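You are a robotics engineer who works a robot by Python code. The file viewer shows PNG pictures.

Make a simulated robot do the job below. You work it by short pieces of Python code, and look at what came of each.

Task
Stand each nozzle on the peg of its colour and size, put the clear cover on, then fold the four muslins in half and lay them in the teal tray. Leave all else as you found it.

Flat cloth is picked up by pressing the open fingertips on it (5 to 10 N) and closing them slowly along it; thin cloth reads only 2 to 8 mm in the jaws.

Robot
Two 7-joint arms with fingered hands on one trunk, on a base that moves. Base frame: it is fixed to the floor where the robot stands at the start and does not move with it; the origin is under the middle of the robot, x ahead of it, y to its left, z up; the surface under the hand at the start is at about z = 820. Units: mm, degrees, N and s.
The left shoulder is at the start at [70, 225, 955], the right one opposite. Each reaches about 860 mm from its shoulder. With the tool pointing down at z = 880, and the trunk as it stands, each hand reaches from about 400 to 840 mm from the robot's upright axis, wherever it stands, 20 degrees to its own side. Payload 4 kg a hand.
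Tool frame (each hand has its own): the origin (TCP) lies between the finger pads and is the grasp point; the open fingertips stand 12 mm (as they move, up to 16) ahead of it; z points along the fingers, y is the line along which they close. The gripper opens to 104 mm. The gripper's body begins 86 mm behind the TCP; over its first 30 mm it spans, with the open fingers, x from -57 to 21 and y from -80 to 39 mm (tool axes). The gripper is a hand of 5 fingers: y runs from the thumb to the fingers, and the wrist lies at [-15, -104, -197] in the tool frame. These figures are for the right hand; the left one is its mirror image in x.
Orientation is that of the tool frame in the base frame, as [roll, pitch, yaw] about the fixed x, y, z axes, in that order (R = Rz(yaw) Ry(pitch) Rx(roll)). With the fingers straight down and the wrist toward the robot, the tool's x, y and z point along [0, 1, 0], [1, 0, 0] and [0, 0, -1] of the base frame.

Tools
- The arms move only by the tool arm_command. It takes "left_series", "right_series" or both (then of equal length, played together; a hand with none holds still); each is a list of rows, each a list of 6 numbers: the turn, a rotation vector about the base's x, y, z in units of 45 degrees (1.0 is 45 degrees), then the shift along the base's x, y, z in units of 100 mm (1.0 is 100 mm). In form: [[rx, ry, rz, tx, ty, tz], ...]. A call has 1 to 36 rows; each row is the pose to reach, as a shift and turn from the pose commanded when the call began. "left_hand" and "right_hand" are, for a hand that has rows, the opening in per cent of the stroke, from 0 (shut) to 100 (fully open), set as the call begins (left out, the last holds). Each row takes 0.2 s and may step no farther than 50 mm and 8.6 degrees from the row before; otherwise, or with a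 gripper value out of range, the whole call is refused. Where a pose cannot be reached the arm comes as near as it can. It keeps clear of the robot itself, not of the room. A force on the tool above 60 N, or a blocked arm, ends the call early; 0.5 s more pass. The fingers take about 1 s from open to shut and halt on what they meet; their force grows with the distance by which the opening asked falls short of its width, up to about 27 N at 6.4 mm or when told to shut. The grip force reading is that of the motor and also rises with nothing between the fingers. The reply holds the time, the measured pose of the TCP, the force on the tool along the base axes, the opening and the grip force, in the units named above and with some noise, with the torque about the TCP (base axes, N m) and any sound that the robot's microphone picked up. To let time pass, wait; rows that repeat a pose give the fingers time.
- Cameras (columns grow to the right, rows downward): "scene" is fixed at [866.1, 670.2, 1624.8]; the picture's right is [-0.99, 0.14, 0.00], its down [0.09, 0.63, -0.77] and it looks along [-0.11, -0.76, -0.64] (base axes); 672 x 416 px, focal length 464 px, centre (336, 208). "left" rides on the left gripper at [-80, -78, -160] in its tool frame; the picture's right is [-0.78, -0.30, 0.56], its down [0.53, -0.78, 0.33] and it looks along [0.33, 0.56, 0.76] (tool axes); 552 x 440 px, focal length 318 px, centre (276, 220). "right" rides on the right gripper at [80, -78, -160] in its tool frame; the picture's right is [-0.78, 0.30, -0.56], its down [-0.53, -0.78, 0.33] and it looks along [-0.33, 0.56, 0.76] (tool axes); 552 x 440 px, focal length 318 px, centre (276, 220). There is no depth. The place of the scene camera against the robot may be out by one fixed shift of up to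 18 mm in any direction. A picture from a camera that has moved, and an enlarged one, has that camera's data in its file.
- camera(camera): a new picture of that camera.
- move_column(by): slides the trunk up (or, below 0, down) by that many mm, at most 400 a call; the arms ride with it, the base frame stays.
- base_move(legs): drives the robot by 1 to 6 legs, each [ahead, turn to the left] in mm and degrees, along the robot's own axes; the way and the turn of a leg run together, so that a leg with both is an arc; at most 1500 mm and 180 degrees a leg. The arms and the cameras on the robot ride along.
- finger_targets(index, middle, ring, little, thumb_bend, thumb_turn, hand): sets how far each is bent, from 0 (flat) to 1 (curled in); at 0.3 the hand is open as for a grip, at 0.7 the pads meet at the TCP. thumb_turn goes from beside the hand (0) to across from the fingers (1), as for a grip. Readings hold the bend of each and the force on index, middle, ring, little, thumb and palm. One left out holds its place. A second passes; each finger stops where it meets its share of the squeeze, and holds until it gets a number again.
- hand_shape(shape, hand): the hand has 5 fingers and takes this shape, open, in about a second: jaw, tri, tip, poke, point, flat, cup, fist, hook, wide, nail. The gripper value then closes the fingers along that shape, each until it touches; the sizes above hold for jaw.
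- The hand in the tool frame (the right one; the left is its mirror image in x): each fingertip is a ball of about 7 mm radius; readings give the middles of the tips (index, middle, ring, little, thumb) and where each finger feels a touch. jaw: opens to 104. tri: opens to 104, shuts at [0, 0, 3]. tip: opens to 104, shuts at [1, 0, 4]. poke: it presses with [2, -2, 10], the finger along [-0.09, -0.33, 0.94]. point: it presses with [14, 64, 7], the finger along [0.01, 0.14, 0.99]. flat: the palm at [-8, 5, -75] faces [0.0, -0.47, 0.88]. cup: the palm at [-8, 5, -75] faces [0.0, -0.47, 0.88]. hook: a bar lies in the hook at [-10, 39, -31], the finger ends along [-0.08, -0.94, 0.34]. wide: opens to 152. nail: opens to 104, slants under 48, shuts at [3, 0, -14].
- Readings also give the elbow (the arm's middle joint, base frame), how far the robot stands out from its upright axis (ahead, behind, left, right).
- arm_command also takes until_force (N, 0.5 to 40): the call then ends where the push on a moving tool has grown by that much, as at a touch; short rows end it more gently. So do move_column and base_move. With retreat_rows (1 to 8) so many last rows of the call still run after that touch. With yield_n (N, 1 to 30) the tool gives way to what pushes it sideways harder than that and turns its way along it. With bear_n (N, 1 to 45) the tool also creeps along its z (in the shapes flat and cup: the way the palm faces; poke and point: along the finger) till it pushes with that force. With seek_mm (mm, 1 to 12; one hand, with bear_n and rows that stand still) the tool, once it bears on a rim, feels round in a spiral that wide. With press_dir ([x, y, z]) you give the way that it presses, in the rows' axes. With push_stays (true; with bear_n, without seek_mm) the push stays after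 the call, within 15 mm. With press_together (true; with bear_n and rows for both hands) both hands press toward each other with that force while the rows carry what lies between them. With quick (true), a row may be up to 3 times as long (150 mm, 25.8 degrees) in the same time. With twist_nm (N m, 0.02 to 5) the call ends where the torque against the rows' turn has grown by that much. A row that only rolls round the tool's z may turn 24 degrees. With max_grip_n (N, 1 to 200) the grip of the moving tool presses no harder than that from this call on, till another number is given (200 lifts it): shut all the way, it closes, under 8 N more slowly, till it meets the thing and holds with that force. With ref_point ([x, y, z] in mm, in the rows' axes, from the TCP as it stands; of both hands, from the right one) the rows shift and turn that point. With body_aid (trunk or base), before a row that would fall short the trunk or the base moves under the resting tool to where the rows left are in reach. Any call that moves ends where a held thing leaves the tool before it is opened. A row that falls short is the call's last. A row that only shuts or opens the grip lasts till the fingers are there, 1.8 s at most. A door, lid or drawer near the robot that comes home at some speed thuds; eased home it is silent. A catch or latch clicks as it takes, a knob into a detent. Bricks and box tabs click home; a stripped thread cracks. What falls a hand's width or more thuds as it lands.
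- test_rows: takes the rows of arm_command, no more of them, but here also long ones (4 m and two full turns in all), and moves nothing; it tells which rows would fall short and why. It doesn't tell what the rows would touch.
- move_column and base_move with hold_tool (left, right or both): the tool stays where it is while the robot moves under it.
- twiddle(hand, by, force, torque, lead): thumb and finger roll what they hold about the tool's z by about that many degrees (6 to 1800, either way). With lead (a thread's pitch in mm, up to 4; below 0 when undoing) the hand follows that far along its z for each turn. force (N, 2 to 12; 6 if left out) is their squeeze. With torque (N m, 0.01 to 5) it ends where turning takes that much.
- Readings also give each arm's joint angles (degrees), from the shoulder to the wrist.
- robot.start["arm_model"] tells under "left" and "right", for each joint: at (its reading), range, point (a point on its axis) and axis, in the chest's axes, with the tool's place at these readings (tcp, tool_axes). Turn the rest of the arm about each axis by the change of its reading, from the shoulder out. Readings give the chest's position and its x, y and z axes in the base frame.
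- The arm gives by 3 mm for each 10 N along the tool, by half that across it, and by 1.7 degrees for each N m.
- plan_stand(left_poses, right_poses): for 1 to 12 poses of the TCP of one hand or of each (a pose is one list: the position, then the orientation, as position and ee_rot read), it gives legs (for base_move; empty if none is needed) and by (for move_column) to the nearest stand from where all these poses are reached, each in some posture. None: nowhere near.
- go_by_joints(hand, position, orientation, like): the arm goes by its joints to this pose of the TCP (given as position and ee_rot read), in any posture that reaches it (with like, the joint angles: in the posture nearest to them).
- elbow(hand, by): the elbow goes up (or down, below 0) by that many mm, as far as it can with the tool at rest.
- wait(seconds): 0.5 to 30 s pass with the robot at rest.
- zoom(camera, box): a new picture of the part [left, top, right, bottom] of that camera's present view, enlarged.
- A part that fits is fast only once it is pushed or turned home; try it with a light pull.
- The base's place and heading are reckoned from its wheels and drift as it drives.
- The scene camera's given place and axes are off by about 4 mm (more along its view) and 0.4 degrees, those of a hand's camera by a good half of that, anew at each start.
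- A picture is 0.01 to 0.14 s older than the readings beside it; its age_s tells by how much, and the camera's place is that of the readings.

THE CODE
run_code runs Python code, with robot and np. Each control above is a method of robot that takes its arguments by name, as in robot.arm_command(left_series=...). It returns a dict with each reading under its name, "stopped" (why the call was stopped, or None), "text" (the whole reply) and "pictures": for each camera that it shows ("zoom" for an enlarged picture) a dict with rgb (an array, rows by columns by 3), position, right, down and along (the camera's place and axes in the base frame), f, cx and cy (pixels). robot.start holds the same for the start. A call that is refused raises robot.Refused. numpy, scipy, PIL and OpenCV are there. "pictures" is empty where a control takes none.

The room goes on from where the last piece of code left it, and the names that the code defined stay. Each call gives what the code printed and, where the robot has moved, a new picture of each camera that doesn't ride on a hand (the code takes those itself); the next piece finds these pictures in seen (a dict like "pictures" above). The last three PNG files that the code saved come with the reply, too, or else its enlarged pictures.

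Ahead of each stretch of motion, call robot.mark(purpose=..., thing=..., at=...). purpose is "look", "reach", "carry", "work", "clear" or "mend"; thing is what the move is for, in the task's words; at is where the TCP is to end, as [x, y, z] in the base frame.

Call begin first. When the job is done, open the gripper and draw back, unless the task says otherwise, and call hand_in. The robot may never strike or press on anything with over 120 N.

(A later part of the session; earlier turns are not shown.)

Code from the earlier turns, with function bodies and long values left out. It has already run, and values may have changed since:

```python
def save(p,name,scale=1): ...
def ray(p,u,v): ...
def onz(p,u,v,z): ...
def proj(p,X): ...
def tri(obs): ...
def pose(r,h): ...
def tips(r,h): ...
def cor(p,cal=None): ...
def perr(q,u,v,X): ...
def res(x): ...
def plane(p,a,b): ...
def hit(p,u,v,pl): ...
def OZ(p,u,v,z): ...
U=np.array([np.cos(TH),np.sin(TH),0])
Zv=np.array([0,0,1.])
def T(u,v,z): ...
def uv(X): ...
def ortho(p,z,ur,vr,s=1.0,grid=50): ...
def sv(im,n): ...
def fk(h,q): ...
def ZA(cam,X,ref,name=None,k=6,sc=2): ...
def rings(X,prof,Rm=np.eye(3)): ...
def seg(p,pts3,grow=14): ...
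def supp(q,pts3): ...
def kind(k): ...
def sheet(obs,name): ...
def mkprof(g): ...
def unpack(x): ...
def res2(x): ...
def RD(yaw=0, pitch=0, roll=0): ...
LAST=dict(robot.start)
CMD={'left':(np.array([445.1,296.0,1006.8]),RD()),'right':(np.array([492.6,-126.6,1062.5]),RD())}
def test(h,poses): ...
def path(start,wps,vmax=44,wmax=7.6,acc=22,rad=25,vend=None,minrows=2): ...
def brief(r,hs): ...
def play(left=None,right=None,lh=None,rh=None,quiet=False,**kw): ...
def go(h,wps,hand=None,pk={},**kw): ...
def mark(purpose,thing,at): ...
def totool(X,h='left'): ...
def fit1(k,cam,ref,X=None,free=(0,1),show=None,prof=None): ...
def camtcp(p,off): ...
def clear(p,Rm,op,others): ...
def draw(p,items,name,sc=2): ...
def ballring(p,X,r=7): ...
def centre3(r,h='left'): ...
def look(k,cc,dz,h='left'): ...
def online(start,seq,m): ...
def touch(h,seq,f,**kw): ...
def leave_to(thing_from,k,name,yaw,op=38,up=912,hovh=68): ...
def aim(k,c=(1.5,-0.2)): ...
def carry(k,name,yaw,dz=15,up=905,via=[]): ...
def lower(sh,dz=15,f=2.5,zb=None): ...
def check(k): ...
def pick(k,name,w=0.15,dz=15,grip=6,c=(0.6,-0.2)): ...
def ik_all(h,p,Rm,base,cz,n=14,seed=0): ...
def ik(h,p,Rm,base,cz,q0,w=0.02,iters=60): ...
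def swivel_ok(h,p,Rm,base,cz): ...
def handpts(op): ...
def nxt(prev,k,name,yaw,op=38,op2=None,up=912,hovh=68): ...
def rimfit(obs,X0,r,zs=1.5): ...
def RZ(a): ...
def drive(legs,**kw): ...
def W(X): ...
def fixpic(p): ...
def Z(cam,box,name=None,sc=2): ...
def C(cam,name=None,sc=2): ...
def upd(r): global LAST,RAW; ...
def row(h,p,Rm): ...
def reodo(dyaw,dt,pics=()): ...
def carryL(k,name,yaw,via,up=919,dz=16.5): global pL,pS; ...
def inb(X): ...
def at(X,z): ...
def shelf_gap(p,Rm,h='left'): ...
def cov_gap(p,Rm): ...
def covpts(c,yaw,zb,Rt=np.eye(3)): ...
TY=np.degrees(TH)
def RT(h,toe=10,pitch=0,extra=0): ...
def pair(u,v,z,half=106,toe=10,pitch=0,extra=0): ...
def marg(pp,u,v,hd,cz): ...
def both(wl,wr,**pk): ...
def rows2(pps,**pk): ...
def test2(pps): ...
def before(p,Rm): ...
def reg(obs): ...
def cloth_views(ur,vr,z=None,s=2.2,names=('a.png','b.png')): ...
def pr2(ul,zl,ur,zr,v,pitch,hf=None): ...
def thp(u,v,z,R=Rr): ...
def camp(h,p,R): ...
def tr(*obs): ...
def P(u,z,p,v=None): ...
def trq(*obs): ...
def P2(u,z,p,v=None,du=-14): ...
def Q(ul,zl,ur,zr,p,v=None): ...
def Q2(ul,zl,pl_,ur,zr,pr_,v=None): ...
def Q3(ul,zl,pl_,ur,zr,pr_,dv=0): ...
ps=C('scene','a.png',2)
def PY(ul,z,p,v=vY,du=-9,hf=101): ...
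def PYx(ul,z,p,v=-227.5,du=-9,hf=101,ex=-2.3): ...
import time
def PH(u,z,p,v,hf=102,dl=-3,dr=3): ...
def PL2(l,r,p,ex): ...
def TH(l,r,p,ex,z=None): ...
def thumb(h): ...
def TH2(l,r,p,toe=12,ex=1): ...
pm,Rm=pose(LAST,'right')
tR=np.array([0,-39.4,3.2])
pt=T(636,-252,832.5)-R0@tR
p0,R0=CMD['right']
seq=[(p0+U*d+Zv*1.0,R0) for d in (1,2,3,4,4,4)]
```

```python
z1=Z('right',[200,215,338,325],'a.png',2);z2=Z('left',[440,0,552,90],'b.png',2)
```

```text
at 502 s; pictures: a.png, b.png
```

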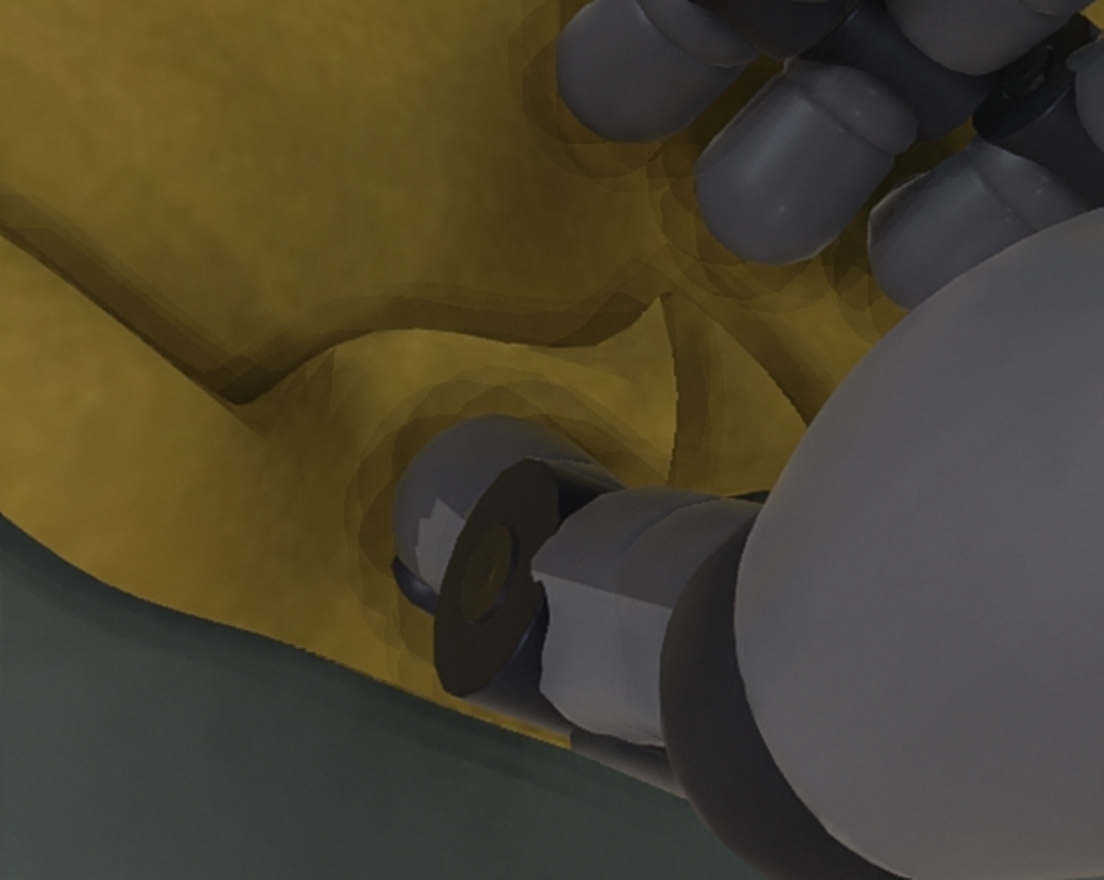

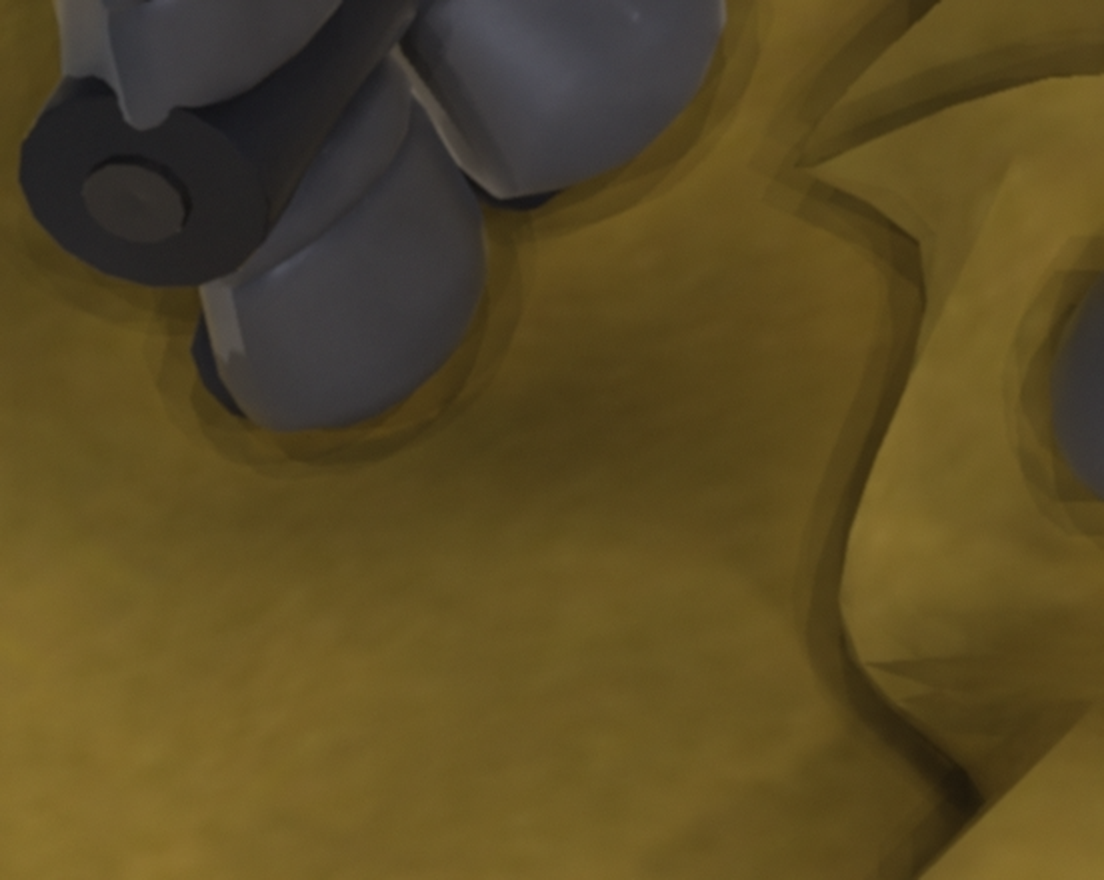

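```python
p0,R0=CMD['right'];Rn=RT('right',12,-0.2,1)
seq=[(p0+U*d,Rn) for d in (1,2,2,2,2,2,2,2)]
play(right=seq,rh=0,bear_n=4,max_grip_n=16)
for h in ('right',): print(uv(tips(LAST,h)).round(1).tolist(),LAST[h+'_ft_torque'],LAST[h+'_ft_force'],LAST[h+'_bend'],LAST[h+'_grip_force'])
time.sleep(0.8)
cloth_views((590,930),(-300,60));z1=Z('right',[200,215,338,325],'c.png',2);zs=ZA('scene',T(670,-245,835),ps,'b.png',k=10,sc=2)
```

```text
right t 504.0 stop: None pos [ 602.9 -397.3  832.4] uv [ 680.5 -241.3] rot [-180.0, 0.1, 88.7] F [1.9, 1.1, 4.7] open 1.4 ff [0.0, 0.1, 0.1, 0.0, 0.0, 0.1] chest z 1271.7
[[688.9, -233.4, 827.5], [696.8, -248.5, 829.4], [691.0, -266.9, 833.2], [700.1, -281.5, 844.7], [673.7, -242.5, 829.1]] [0.03, -0.05, -0.04] [1.9, 1.1, 4.7] [0.67, 0.65, 0.71, 0.7, 0.71, 1.0] 0.5
at 505 s; pictures: scene, a.png, c.png, b.png
```

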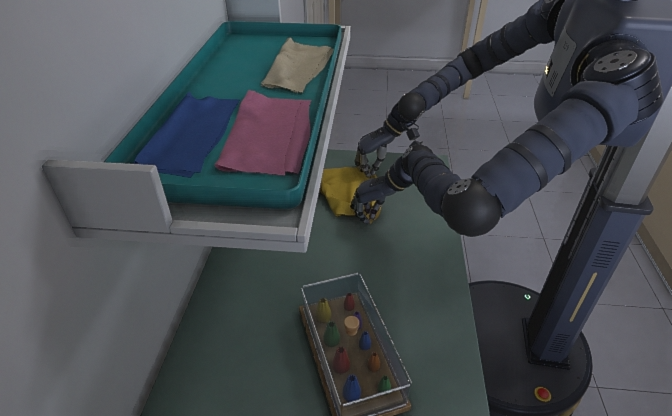

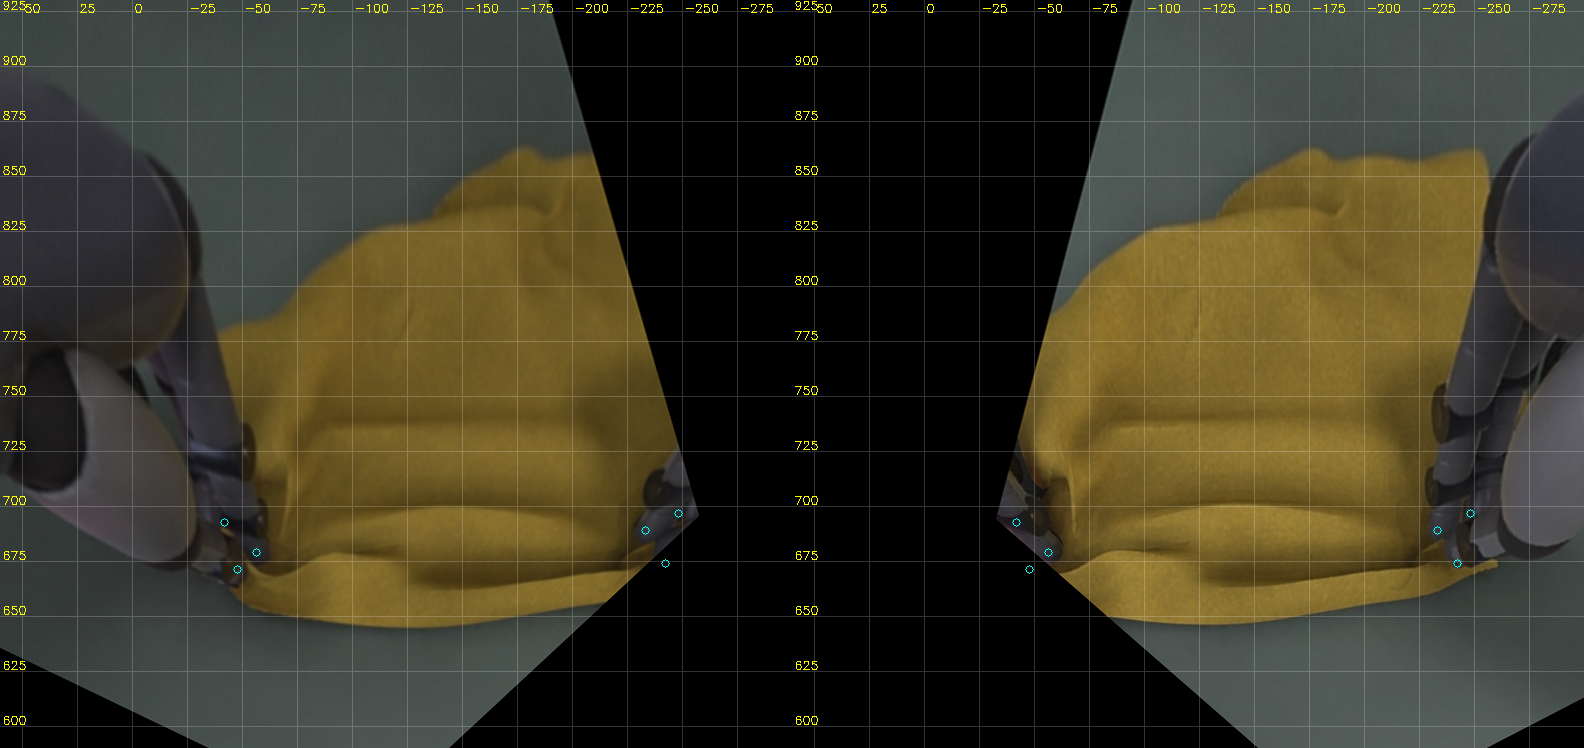

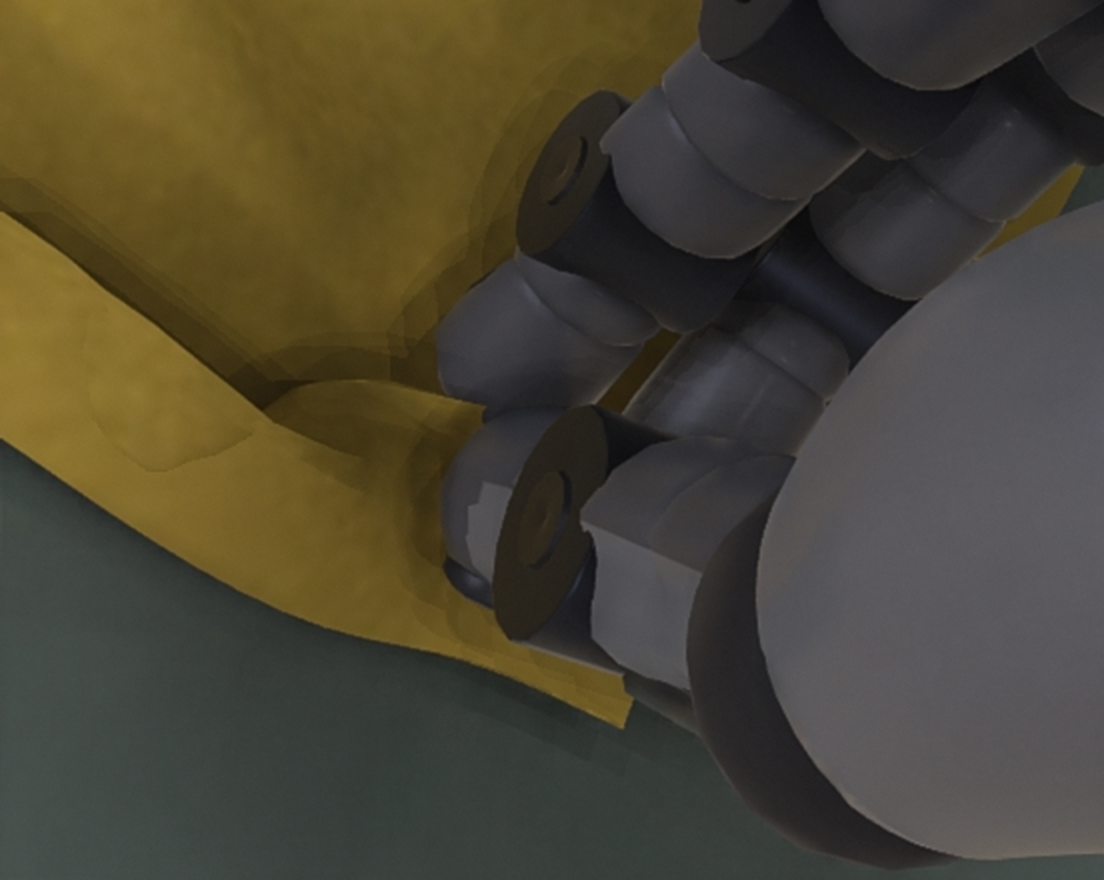

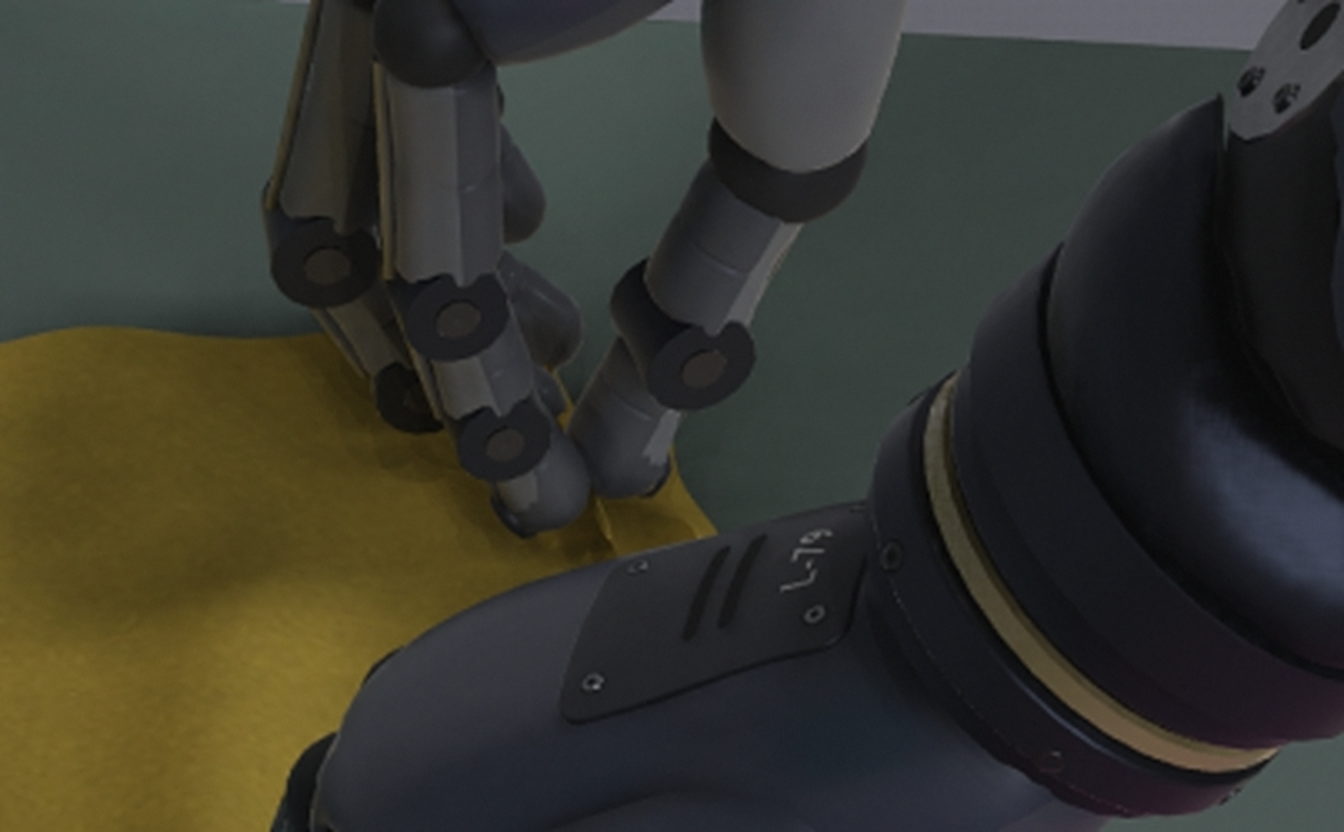

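```python
w0={h:(CMD[h][0]+Zv*28,CMD[h][1]) for h in CMD}
wl,wr=rows2([w0],vmax=9,acc=6,vend=5)
mark('carry','yellow muslin',wr[-1][0])
play(left=wl,right=wr,lh=0,rh=0,max_grip_n=16)
for h in ('left','right'): print(uv(tips(LAST,h)).round(1).tolist(),LAST[h+'_bend'],LAST[h+'_grip_force'])
pl=C('left','a.png');pr=C('right','c.png');zs=ZA('scene',T(680,-140,845),ps,'b.png',k=5,sc=2)
```

```text
!! off by right [-0.9 -1.5 -2.9]
left t 506.1 stop: None pos [ 641.  -211.7  860.1] uv [673. -52.] rot [-179.8, 0.1, 65.3] F [-0.2, -1.0, 0.6] open 0.1 ff [0.0, 0.0, 0.1, 0.1, 0.0, 0.0] chest z 1270.6
right t 506.1 stop: None pos [ 602.  -398.8  857.5] uv [ 680. -243.] rot [-179.4, 0.1, 88.7] F [-0.2, 0.9, -0.6] open 0.1 ff [0.0, 0.0, 0.0, 0.1, 0.0, 0.0] chest z 1270.6
[[678.6, -58.0, 855.0], [692.2, -43.3, 856.6], [680.9, -25.0, 860.4], [685.8, -12.0, 871.8], [670.7, -49.3, 856.8]] [0.66, 0.63, 0.71, 0.71, 0.7, 1.0] 16.2
[[687.9, -235.4, 853.2], [691.2, -251.4, 855.6], [690.7, -268.1, 857.2], [695.4, -283.3, 869.3], [678.9, -243.6, 855.7]] [0.68, 0.7, 0.71, 0.71, 0.7, 1.0] 16.2
at 506 s; pictures: scene, a.png, c.png, b.png
```

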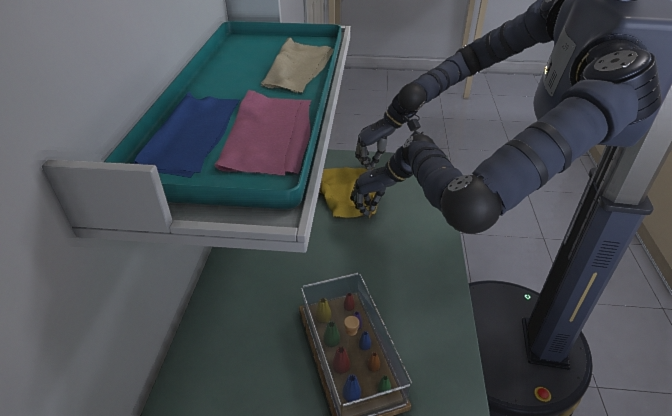

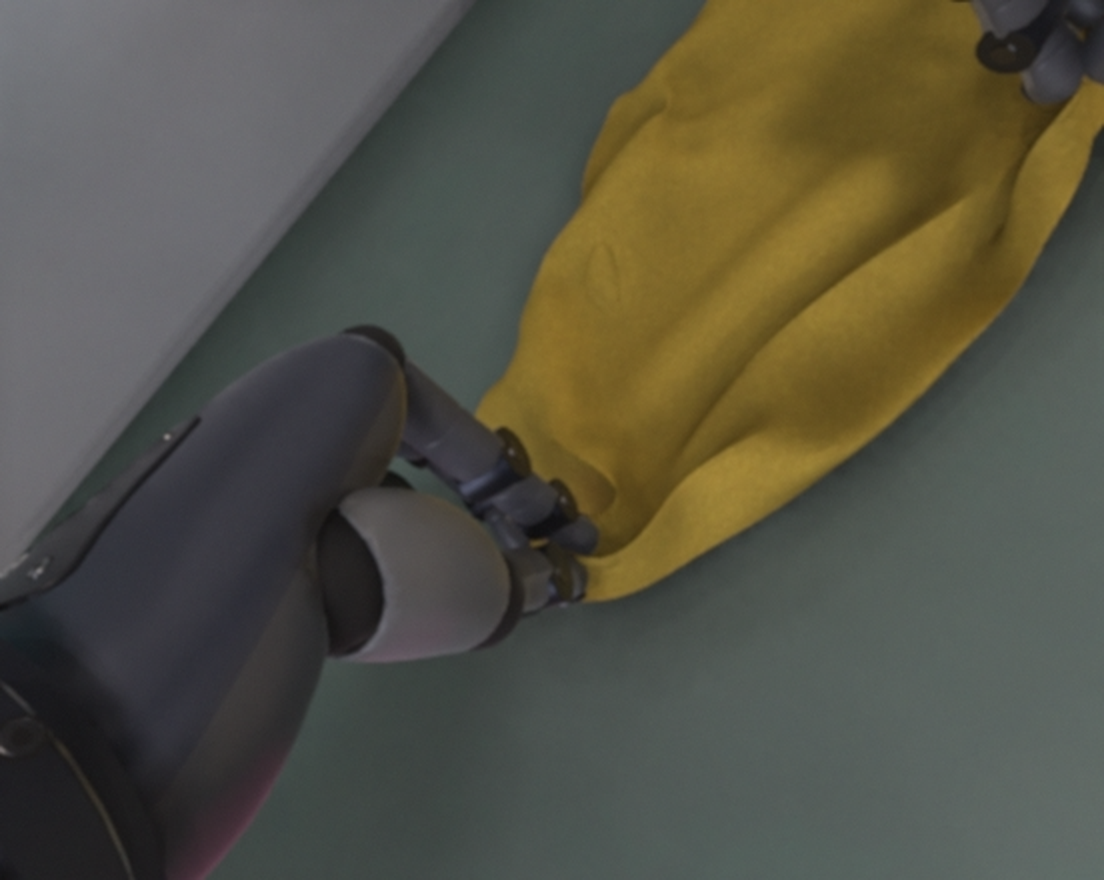

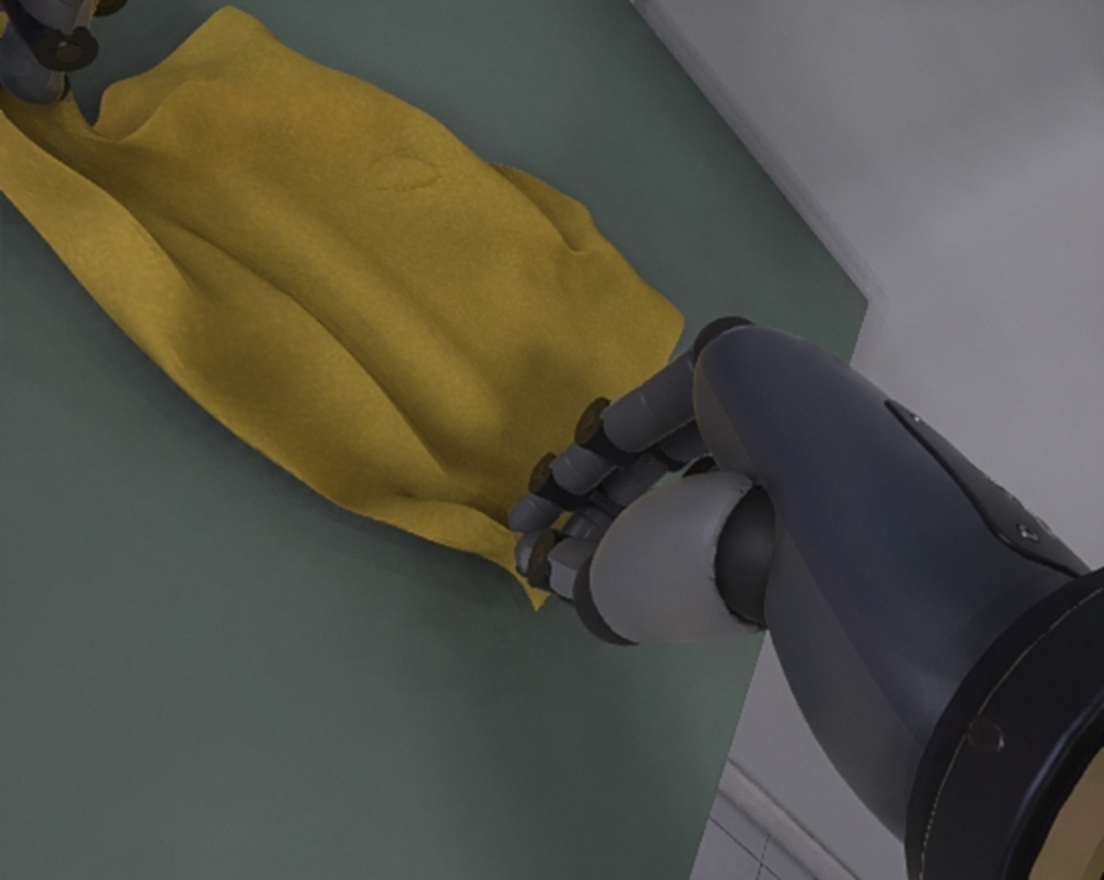

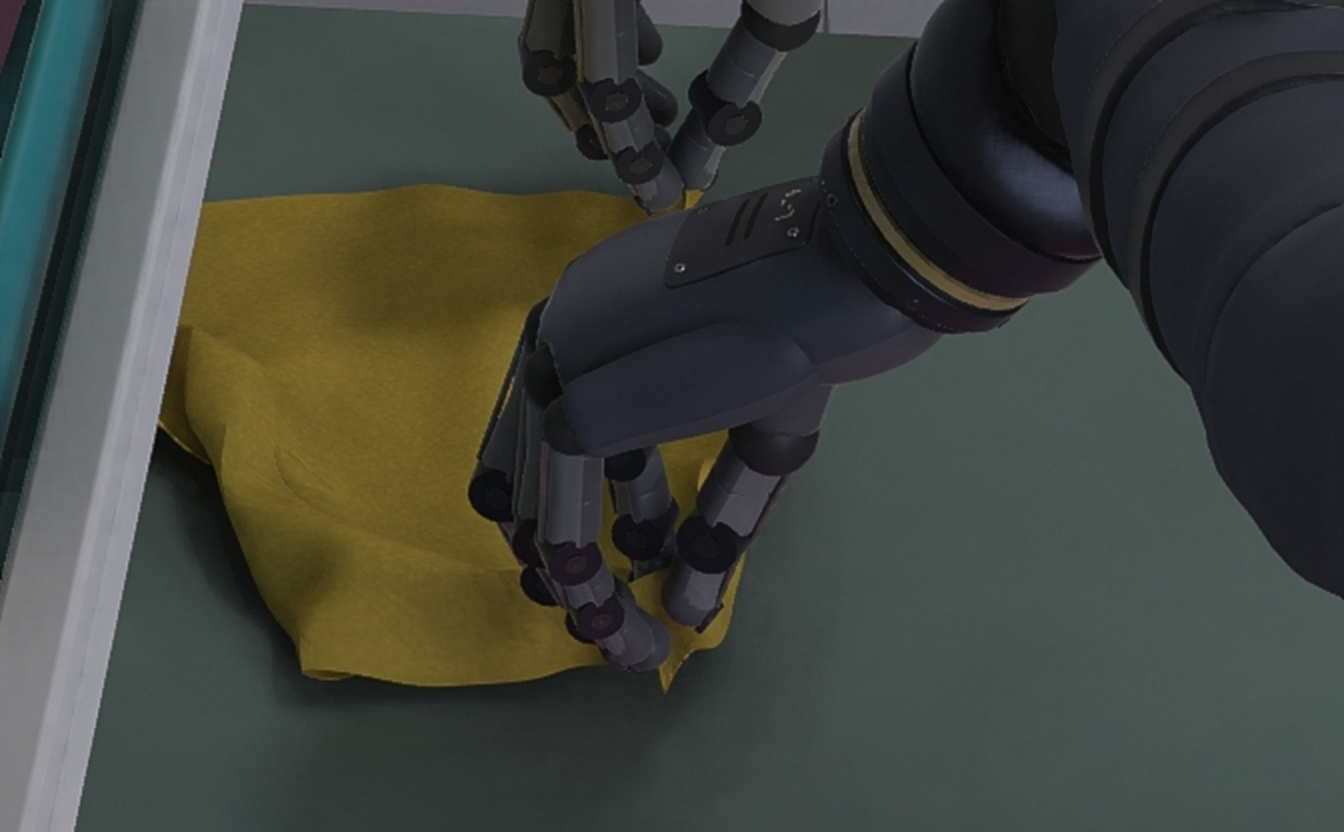

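```python
def PC(u,z,p,v,hf=99,du=5,dz=0,toe=12): return {'left':(T(u,v+hf,z),RT('left',toe,p)),'right':(T(u+du,v-hf,z+dz),RT('right',toe,p))}
wl,wr=rows2([PC(682,950,8,-147)],vmax=20,acc=7,vend=6)
mark('carry','yellow muslin',wr[-1][0])
play(left=wl,right=wr)
for h in ('left','right'): print(uv(tips(LAST,h)).round(1).tolist(),LAST[h+'_bend'],LAST[h+'_grip_force'])
pl=C('left','a.png');pr=C('right','c.png');zs=ZA('scene',T(700,-140,900),ps,'b.png',k=4,sc=2)
```

```text
!! off by right [-1.8  0.4 -3.3]
left t 508.2 stop: None pos [ 650.4 -208.5  947.7] uv [681.4 -46.6] rot [172.5, -1.9, 64.4] F [-0.5, -0.9, -1.2] open 0.1 ff [0.1, 0.0, 0.1, 0.1, 0.0, 0.1] chest z 1272.9
right t 508.2 stop: None pos [ 606.3 -403.   946.7] uv [ 685.2 -246. ] rot [172.9, 1.9, 88.3] F [-0.2, 0.1, 0.2] open 0.1 ff [0.0, 0.1, 0.1, 0.0, 0.0, 0.1] chest z 1272.9
[[687.5, -52.8, 943.3], [701.0, -38.3, 947.0], [689.6, -19.8, 949.4], [693.2, -6.9, 961.4], [679.6, -43.9, 944.1]] [0.66, 0.63, 0.71, 0.71, 0.7, 1.0] 15.9
[[693.6, -238.5, 943.5], [696.5, -254.5, 946.4], [695.7, -271.2, 947.9], [698.6, -286.4, 960.6], [684.3, -246.7, 944.8]] [0.68, 0.7, 0.71, 0.71, 0.7, 1.0] 15.8
at 508 s; pictures: scene, a.png, c.png, b.png
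```

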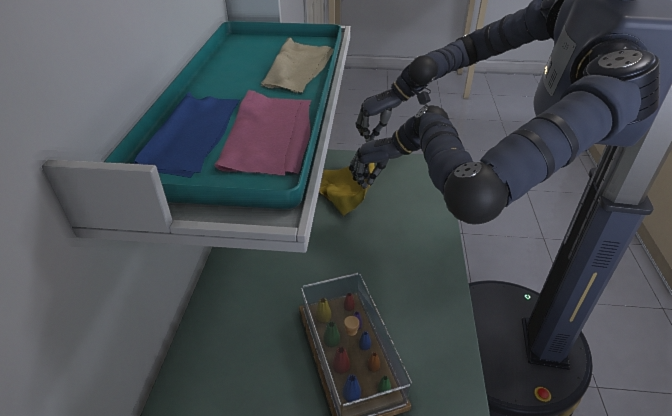

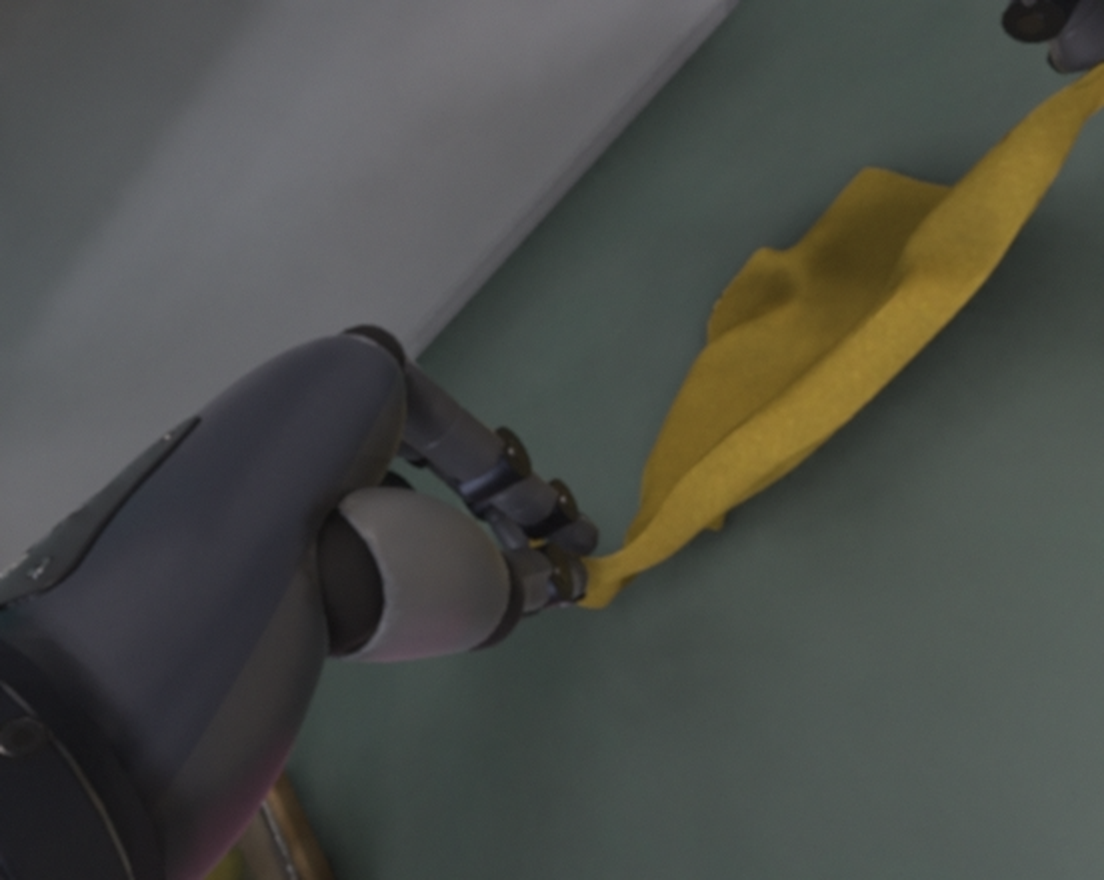

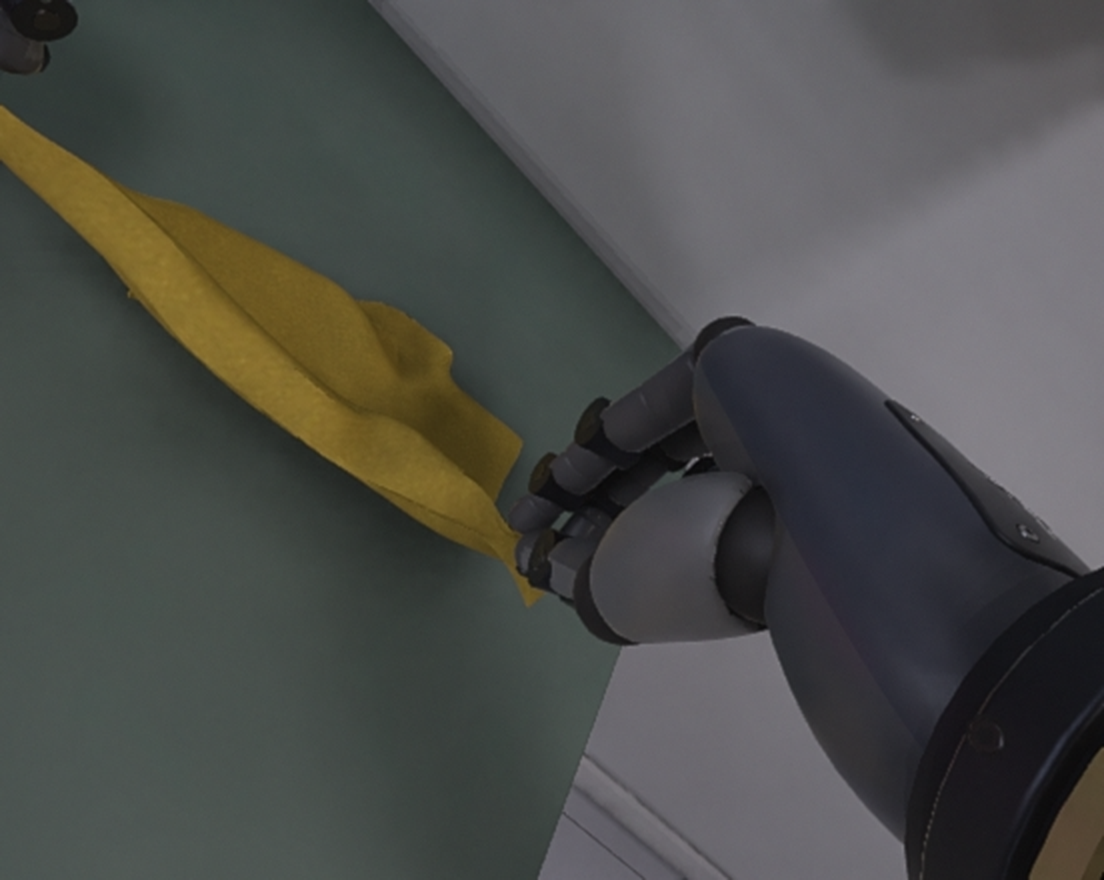

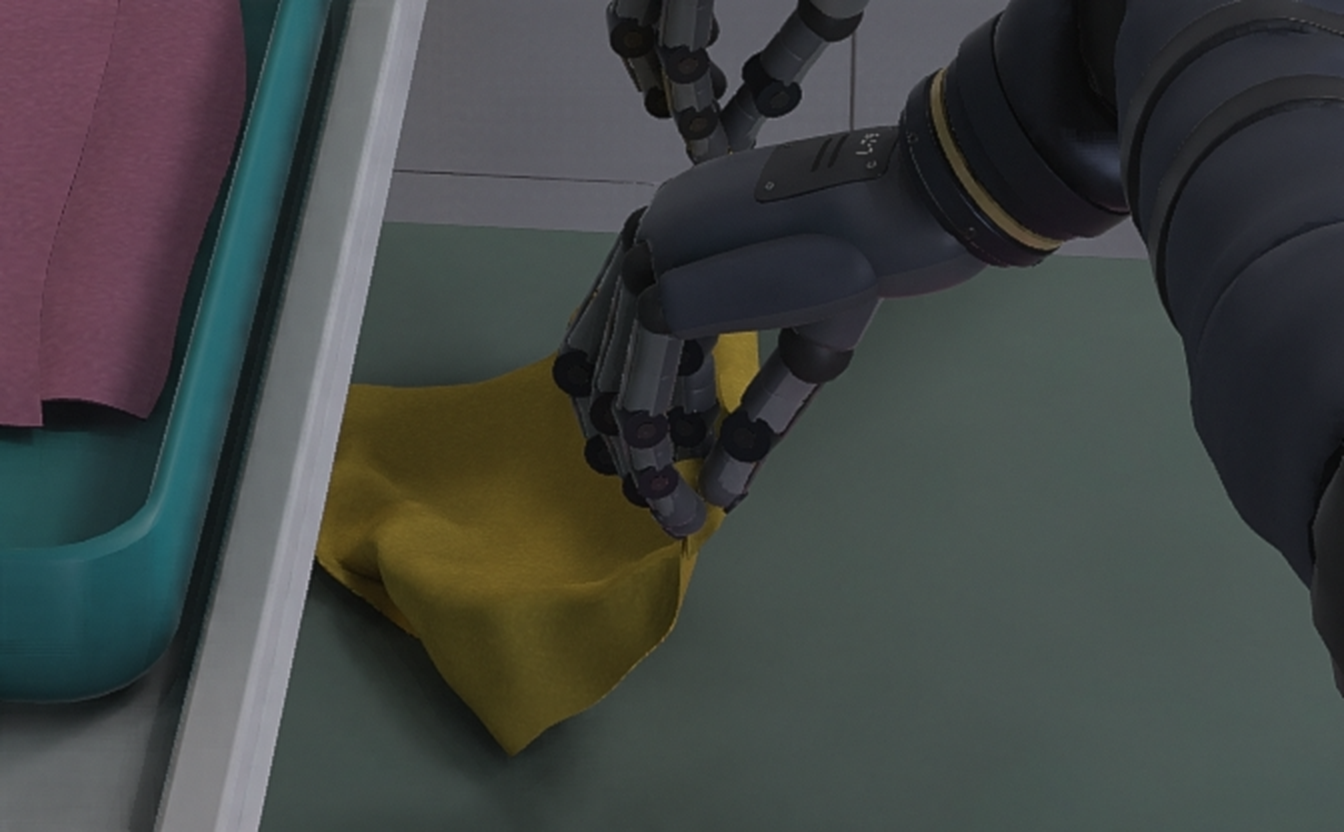

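```python
mark('carry','yellow muslin',CMD['right'][0]+Zv*110)
c0=LAST['chest position'][2]
r=upd(robot.move_column(by=110));print(r['stopped'],r['chest position'],r['clock'])
for h in CMD: CMD[h]=(pose(LAST,h)[0],CMD[h][1]);print(uv(CMD[h][0]))
wl,wr=rows2([PC(668,1150,12,-135,hf=101)],vmax=26,acc=9,vend=6)
mark('carry','yellow muslin',wr[-1][0])
play(left=wl,right=wr)
time.sleep(0.8)
pl=C('left','a.png');pr=C('right','c.png');zs=ZA('scene',T(680,-135,1040),ps,'b.png',k=3.2,sc=2)
```

```text
None [ 141.5 -161.1 1380.8] 510.3
[ 682.7  -47.4 1057.8]
[ 687.2 -245.6 1057. ]
left t 512.2 stop: None pos [ 640.2 -192.  1149.3] uv [667.6 -33. ] rot [168.4, -2.6, 64.6] F [0.3, 0.2, -0.5] open 0.1 ff [0.1, 0.1, 0.0, 0.1, 0.0, 0.1] chest z 1382.7
right t 512.2 stop: None pos [ 595.5 -390.2 1151. ] uv [ 671.6 -236.2] rot [168.9, 2.3, 88.3] F [0.3, 0.3, 1.0] open 0.1 ff [0.0, 0.0, 0.1, 0.1, 0.0, 0.0] chest z 1382.7
at 513 s; pictures: scene, a.png, c.png, b.png
```

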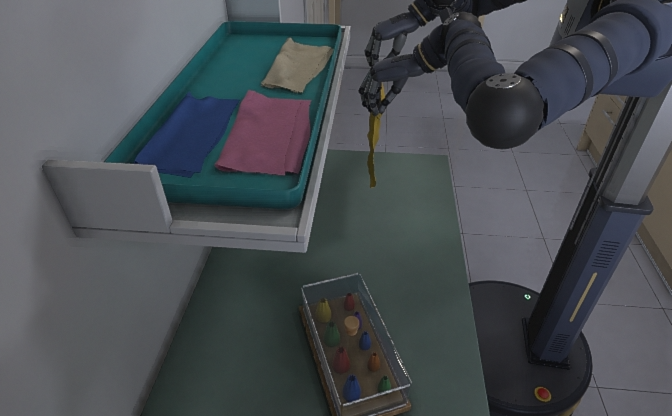

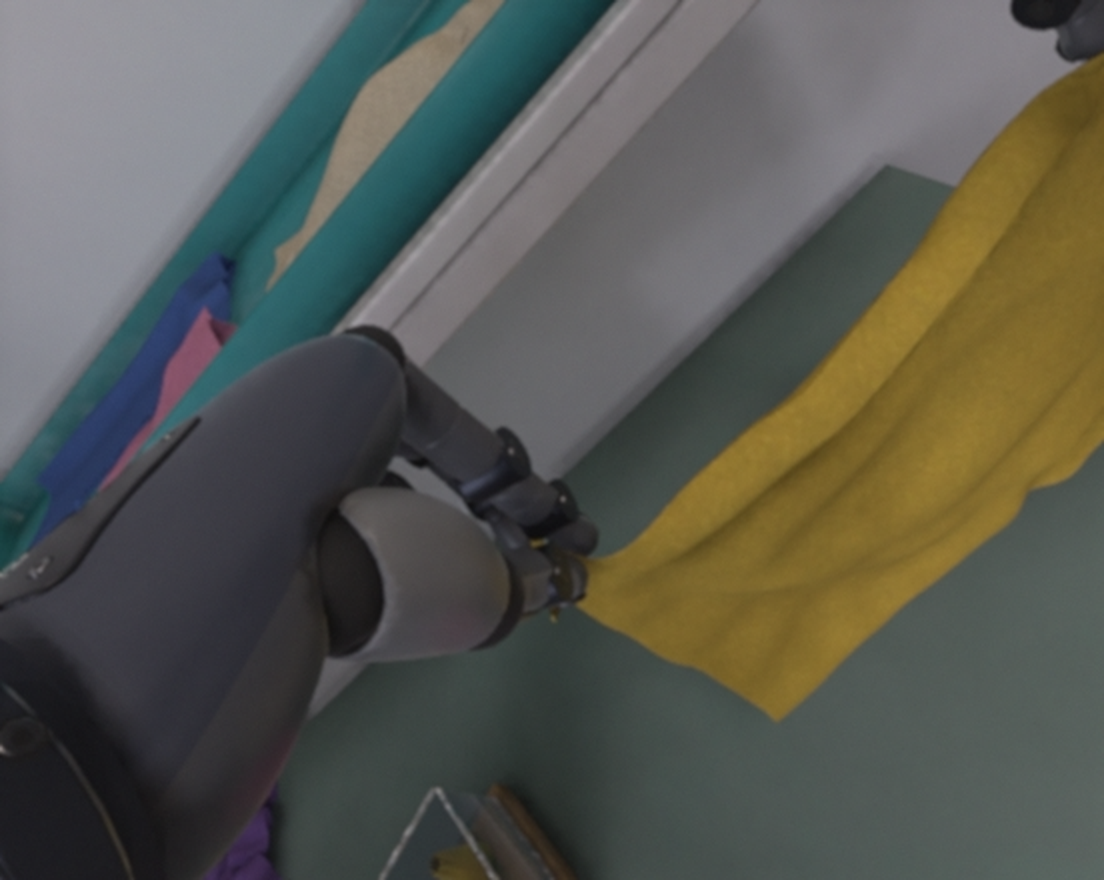

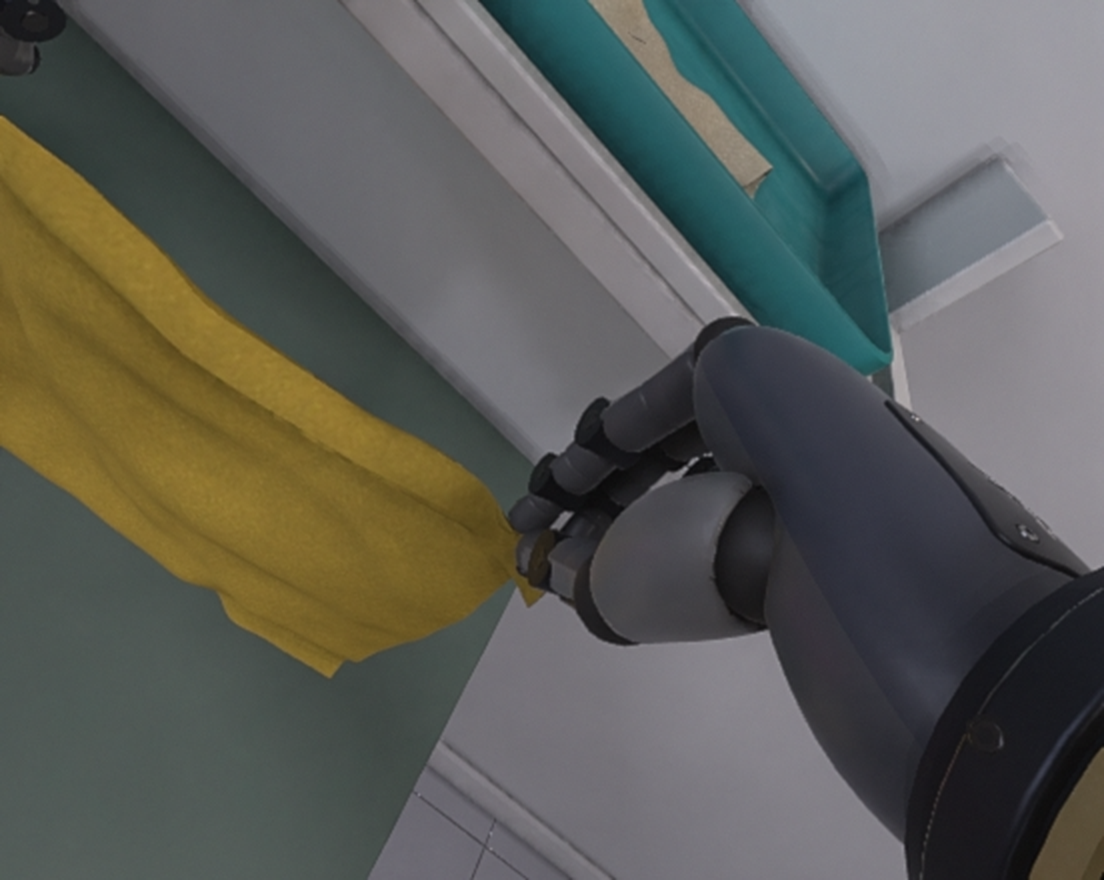

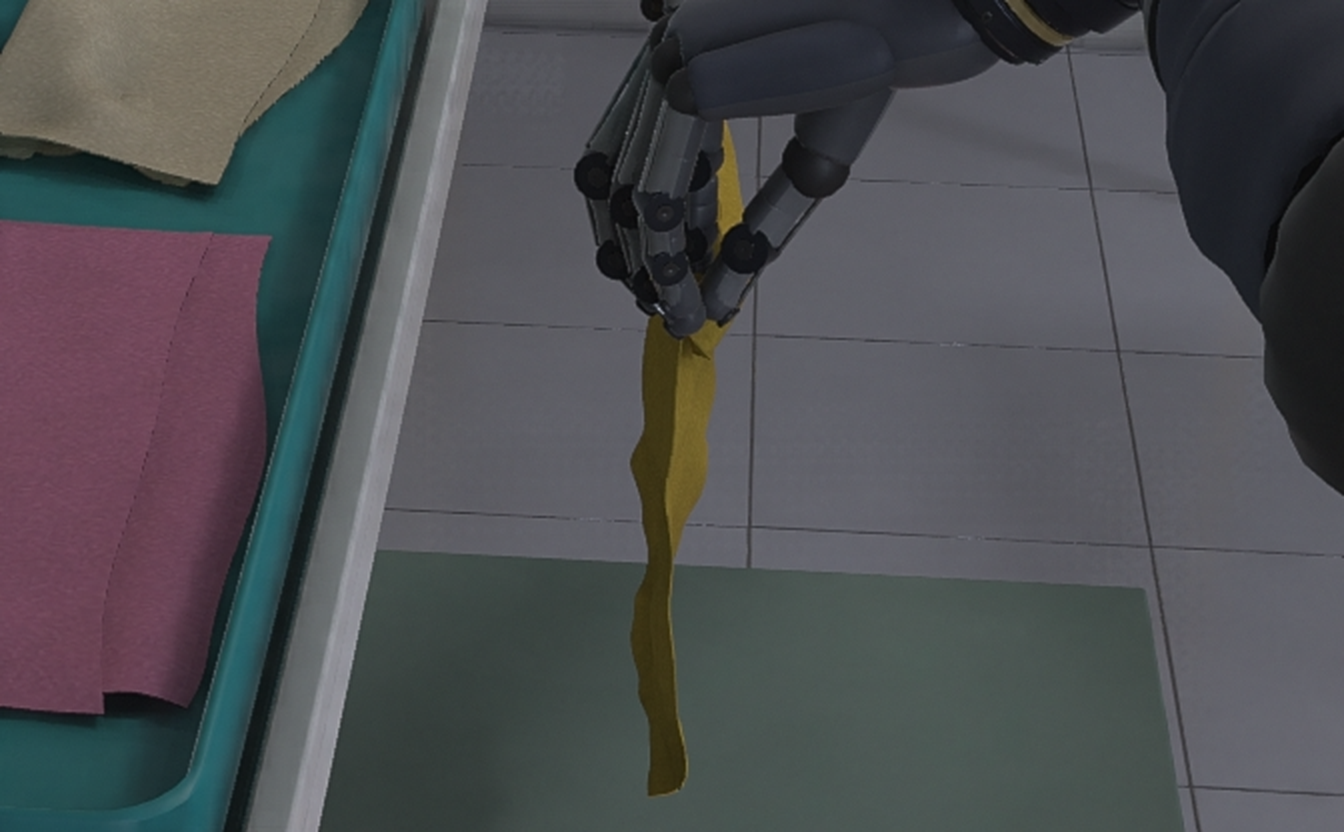

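```python
print(tr((pl,779,720),(zs,650,795)),tr((pl,779,720),(zs,686,785)))
print('kink',tr((pl,1028,492),(pr,218,590)),tr((pl,1068,480),(pr,232,620)))
for z in (940,930,920): print(uv(OZ(pr,331/2,678/2,z)).round(0))
print(uv(tips(LAST,'left')).round(0).tolist(),uv(tips(LAST,'right')).round(0).tolist())
zs=ZA('scene',T(680,-40,940),ps,'b.png',k=10,sc=2)
b=LAST['chest position'];print(uv(b),np.degrees(np.arctan2(LAST['chest axes'][0][1],LAST['chest axes'][0][0]))-TY)
for p in [PC(668,1300,12,-115),PC(675,1490,12,-100),PC(800,1490,12,-100),PC(945,1440,16,-100),PC(1000,1370,24,-100),PC(1030,1320,32,-100),PC(1000,1290,24,-100),PC(960,1222,8,-100)]:
    print(uv(p['left'][0]).round(0),[marg(p,uv(b)[0],uv(b)[1],-5,cz) for cz in (1382,)])
```

```text
(array([675.5, -12.5, 949.1]), [4.6, 4.6]) (array([667.4, -13.6, 956.2]), [0.7, 0.7])
kink (array([ 688.4, -174.1,  936.6]), [0.0, 0.0]) (array([ 682.9, -189.9,  932.5]), [0.3, 0.3])
[ 688. -249.  940.]
[ 692. -251.  930.]
[ 696. -253.  920.]
[[674.0, -39.0, 1145.0], [687.0, -25.0, 1150.0], [676.0, -6.0, 1151.0], [678.0, 7.0, 1164.0], [666.0, -30.0, 1146.0]] [[680.0, -229.0, 1148.0], [683.0, -245.0, 1151.0], [682.0, -261.0, 1153.0], [684.0, -277.0, 1165.0], [671.0, -237.0, 1149.0]]
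[ 176.4 -122.  1382.7] -5.312419788843016
[ 668.  -16. 1300.] ['10(j4)/20(j4)']
[ 675.   -1. 1490.] ['23(j6)/28(j6)']
[ 800.   -1. 1490.] ['29(j6)/33(j6)']
[ 945.   -1. 1440.] ['44(j6)/22(j2)']
[1000.   -1. 1370.] ['48(j2)/20(j2)']
[1030.   -1. 1320.] ['48(j2)/19(j2)']
[1000.   -1. 1290.] ['51(j2)/24(j2)']
[ 960.   -1. 1222.] ['50(j2)/23(j2)']
at 513 s; pictures: b.png
```

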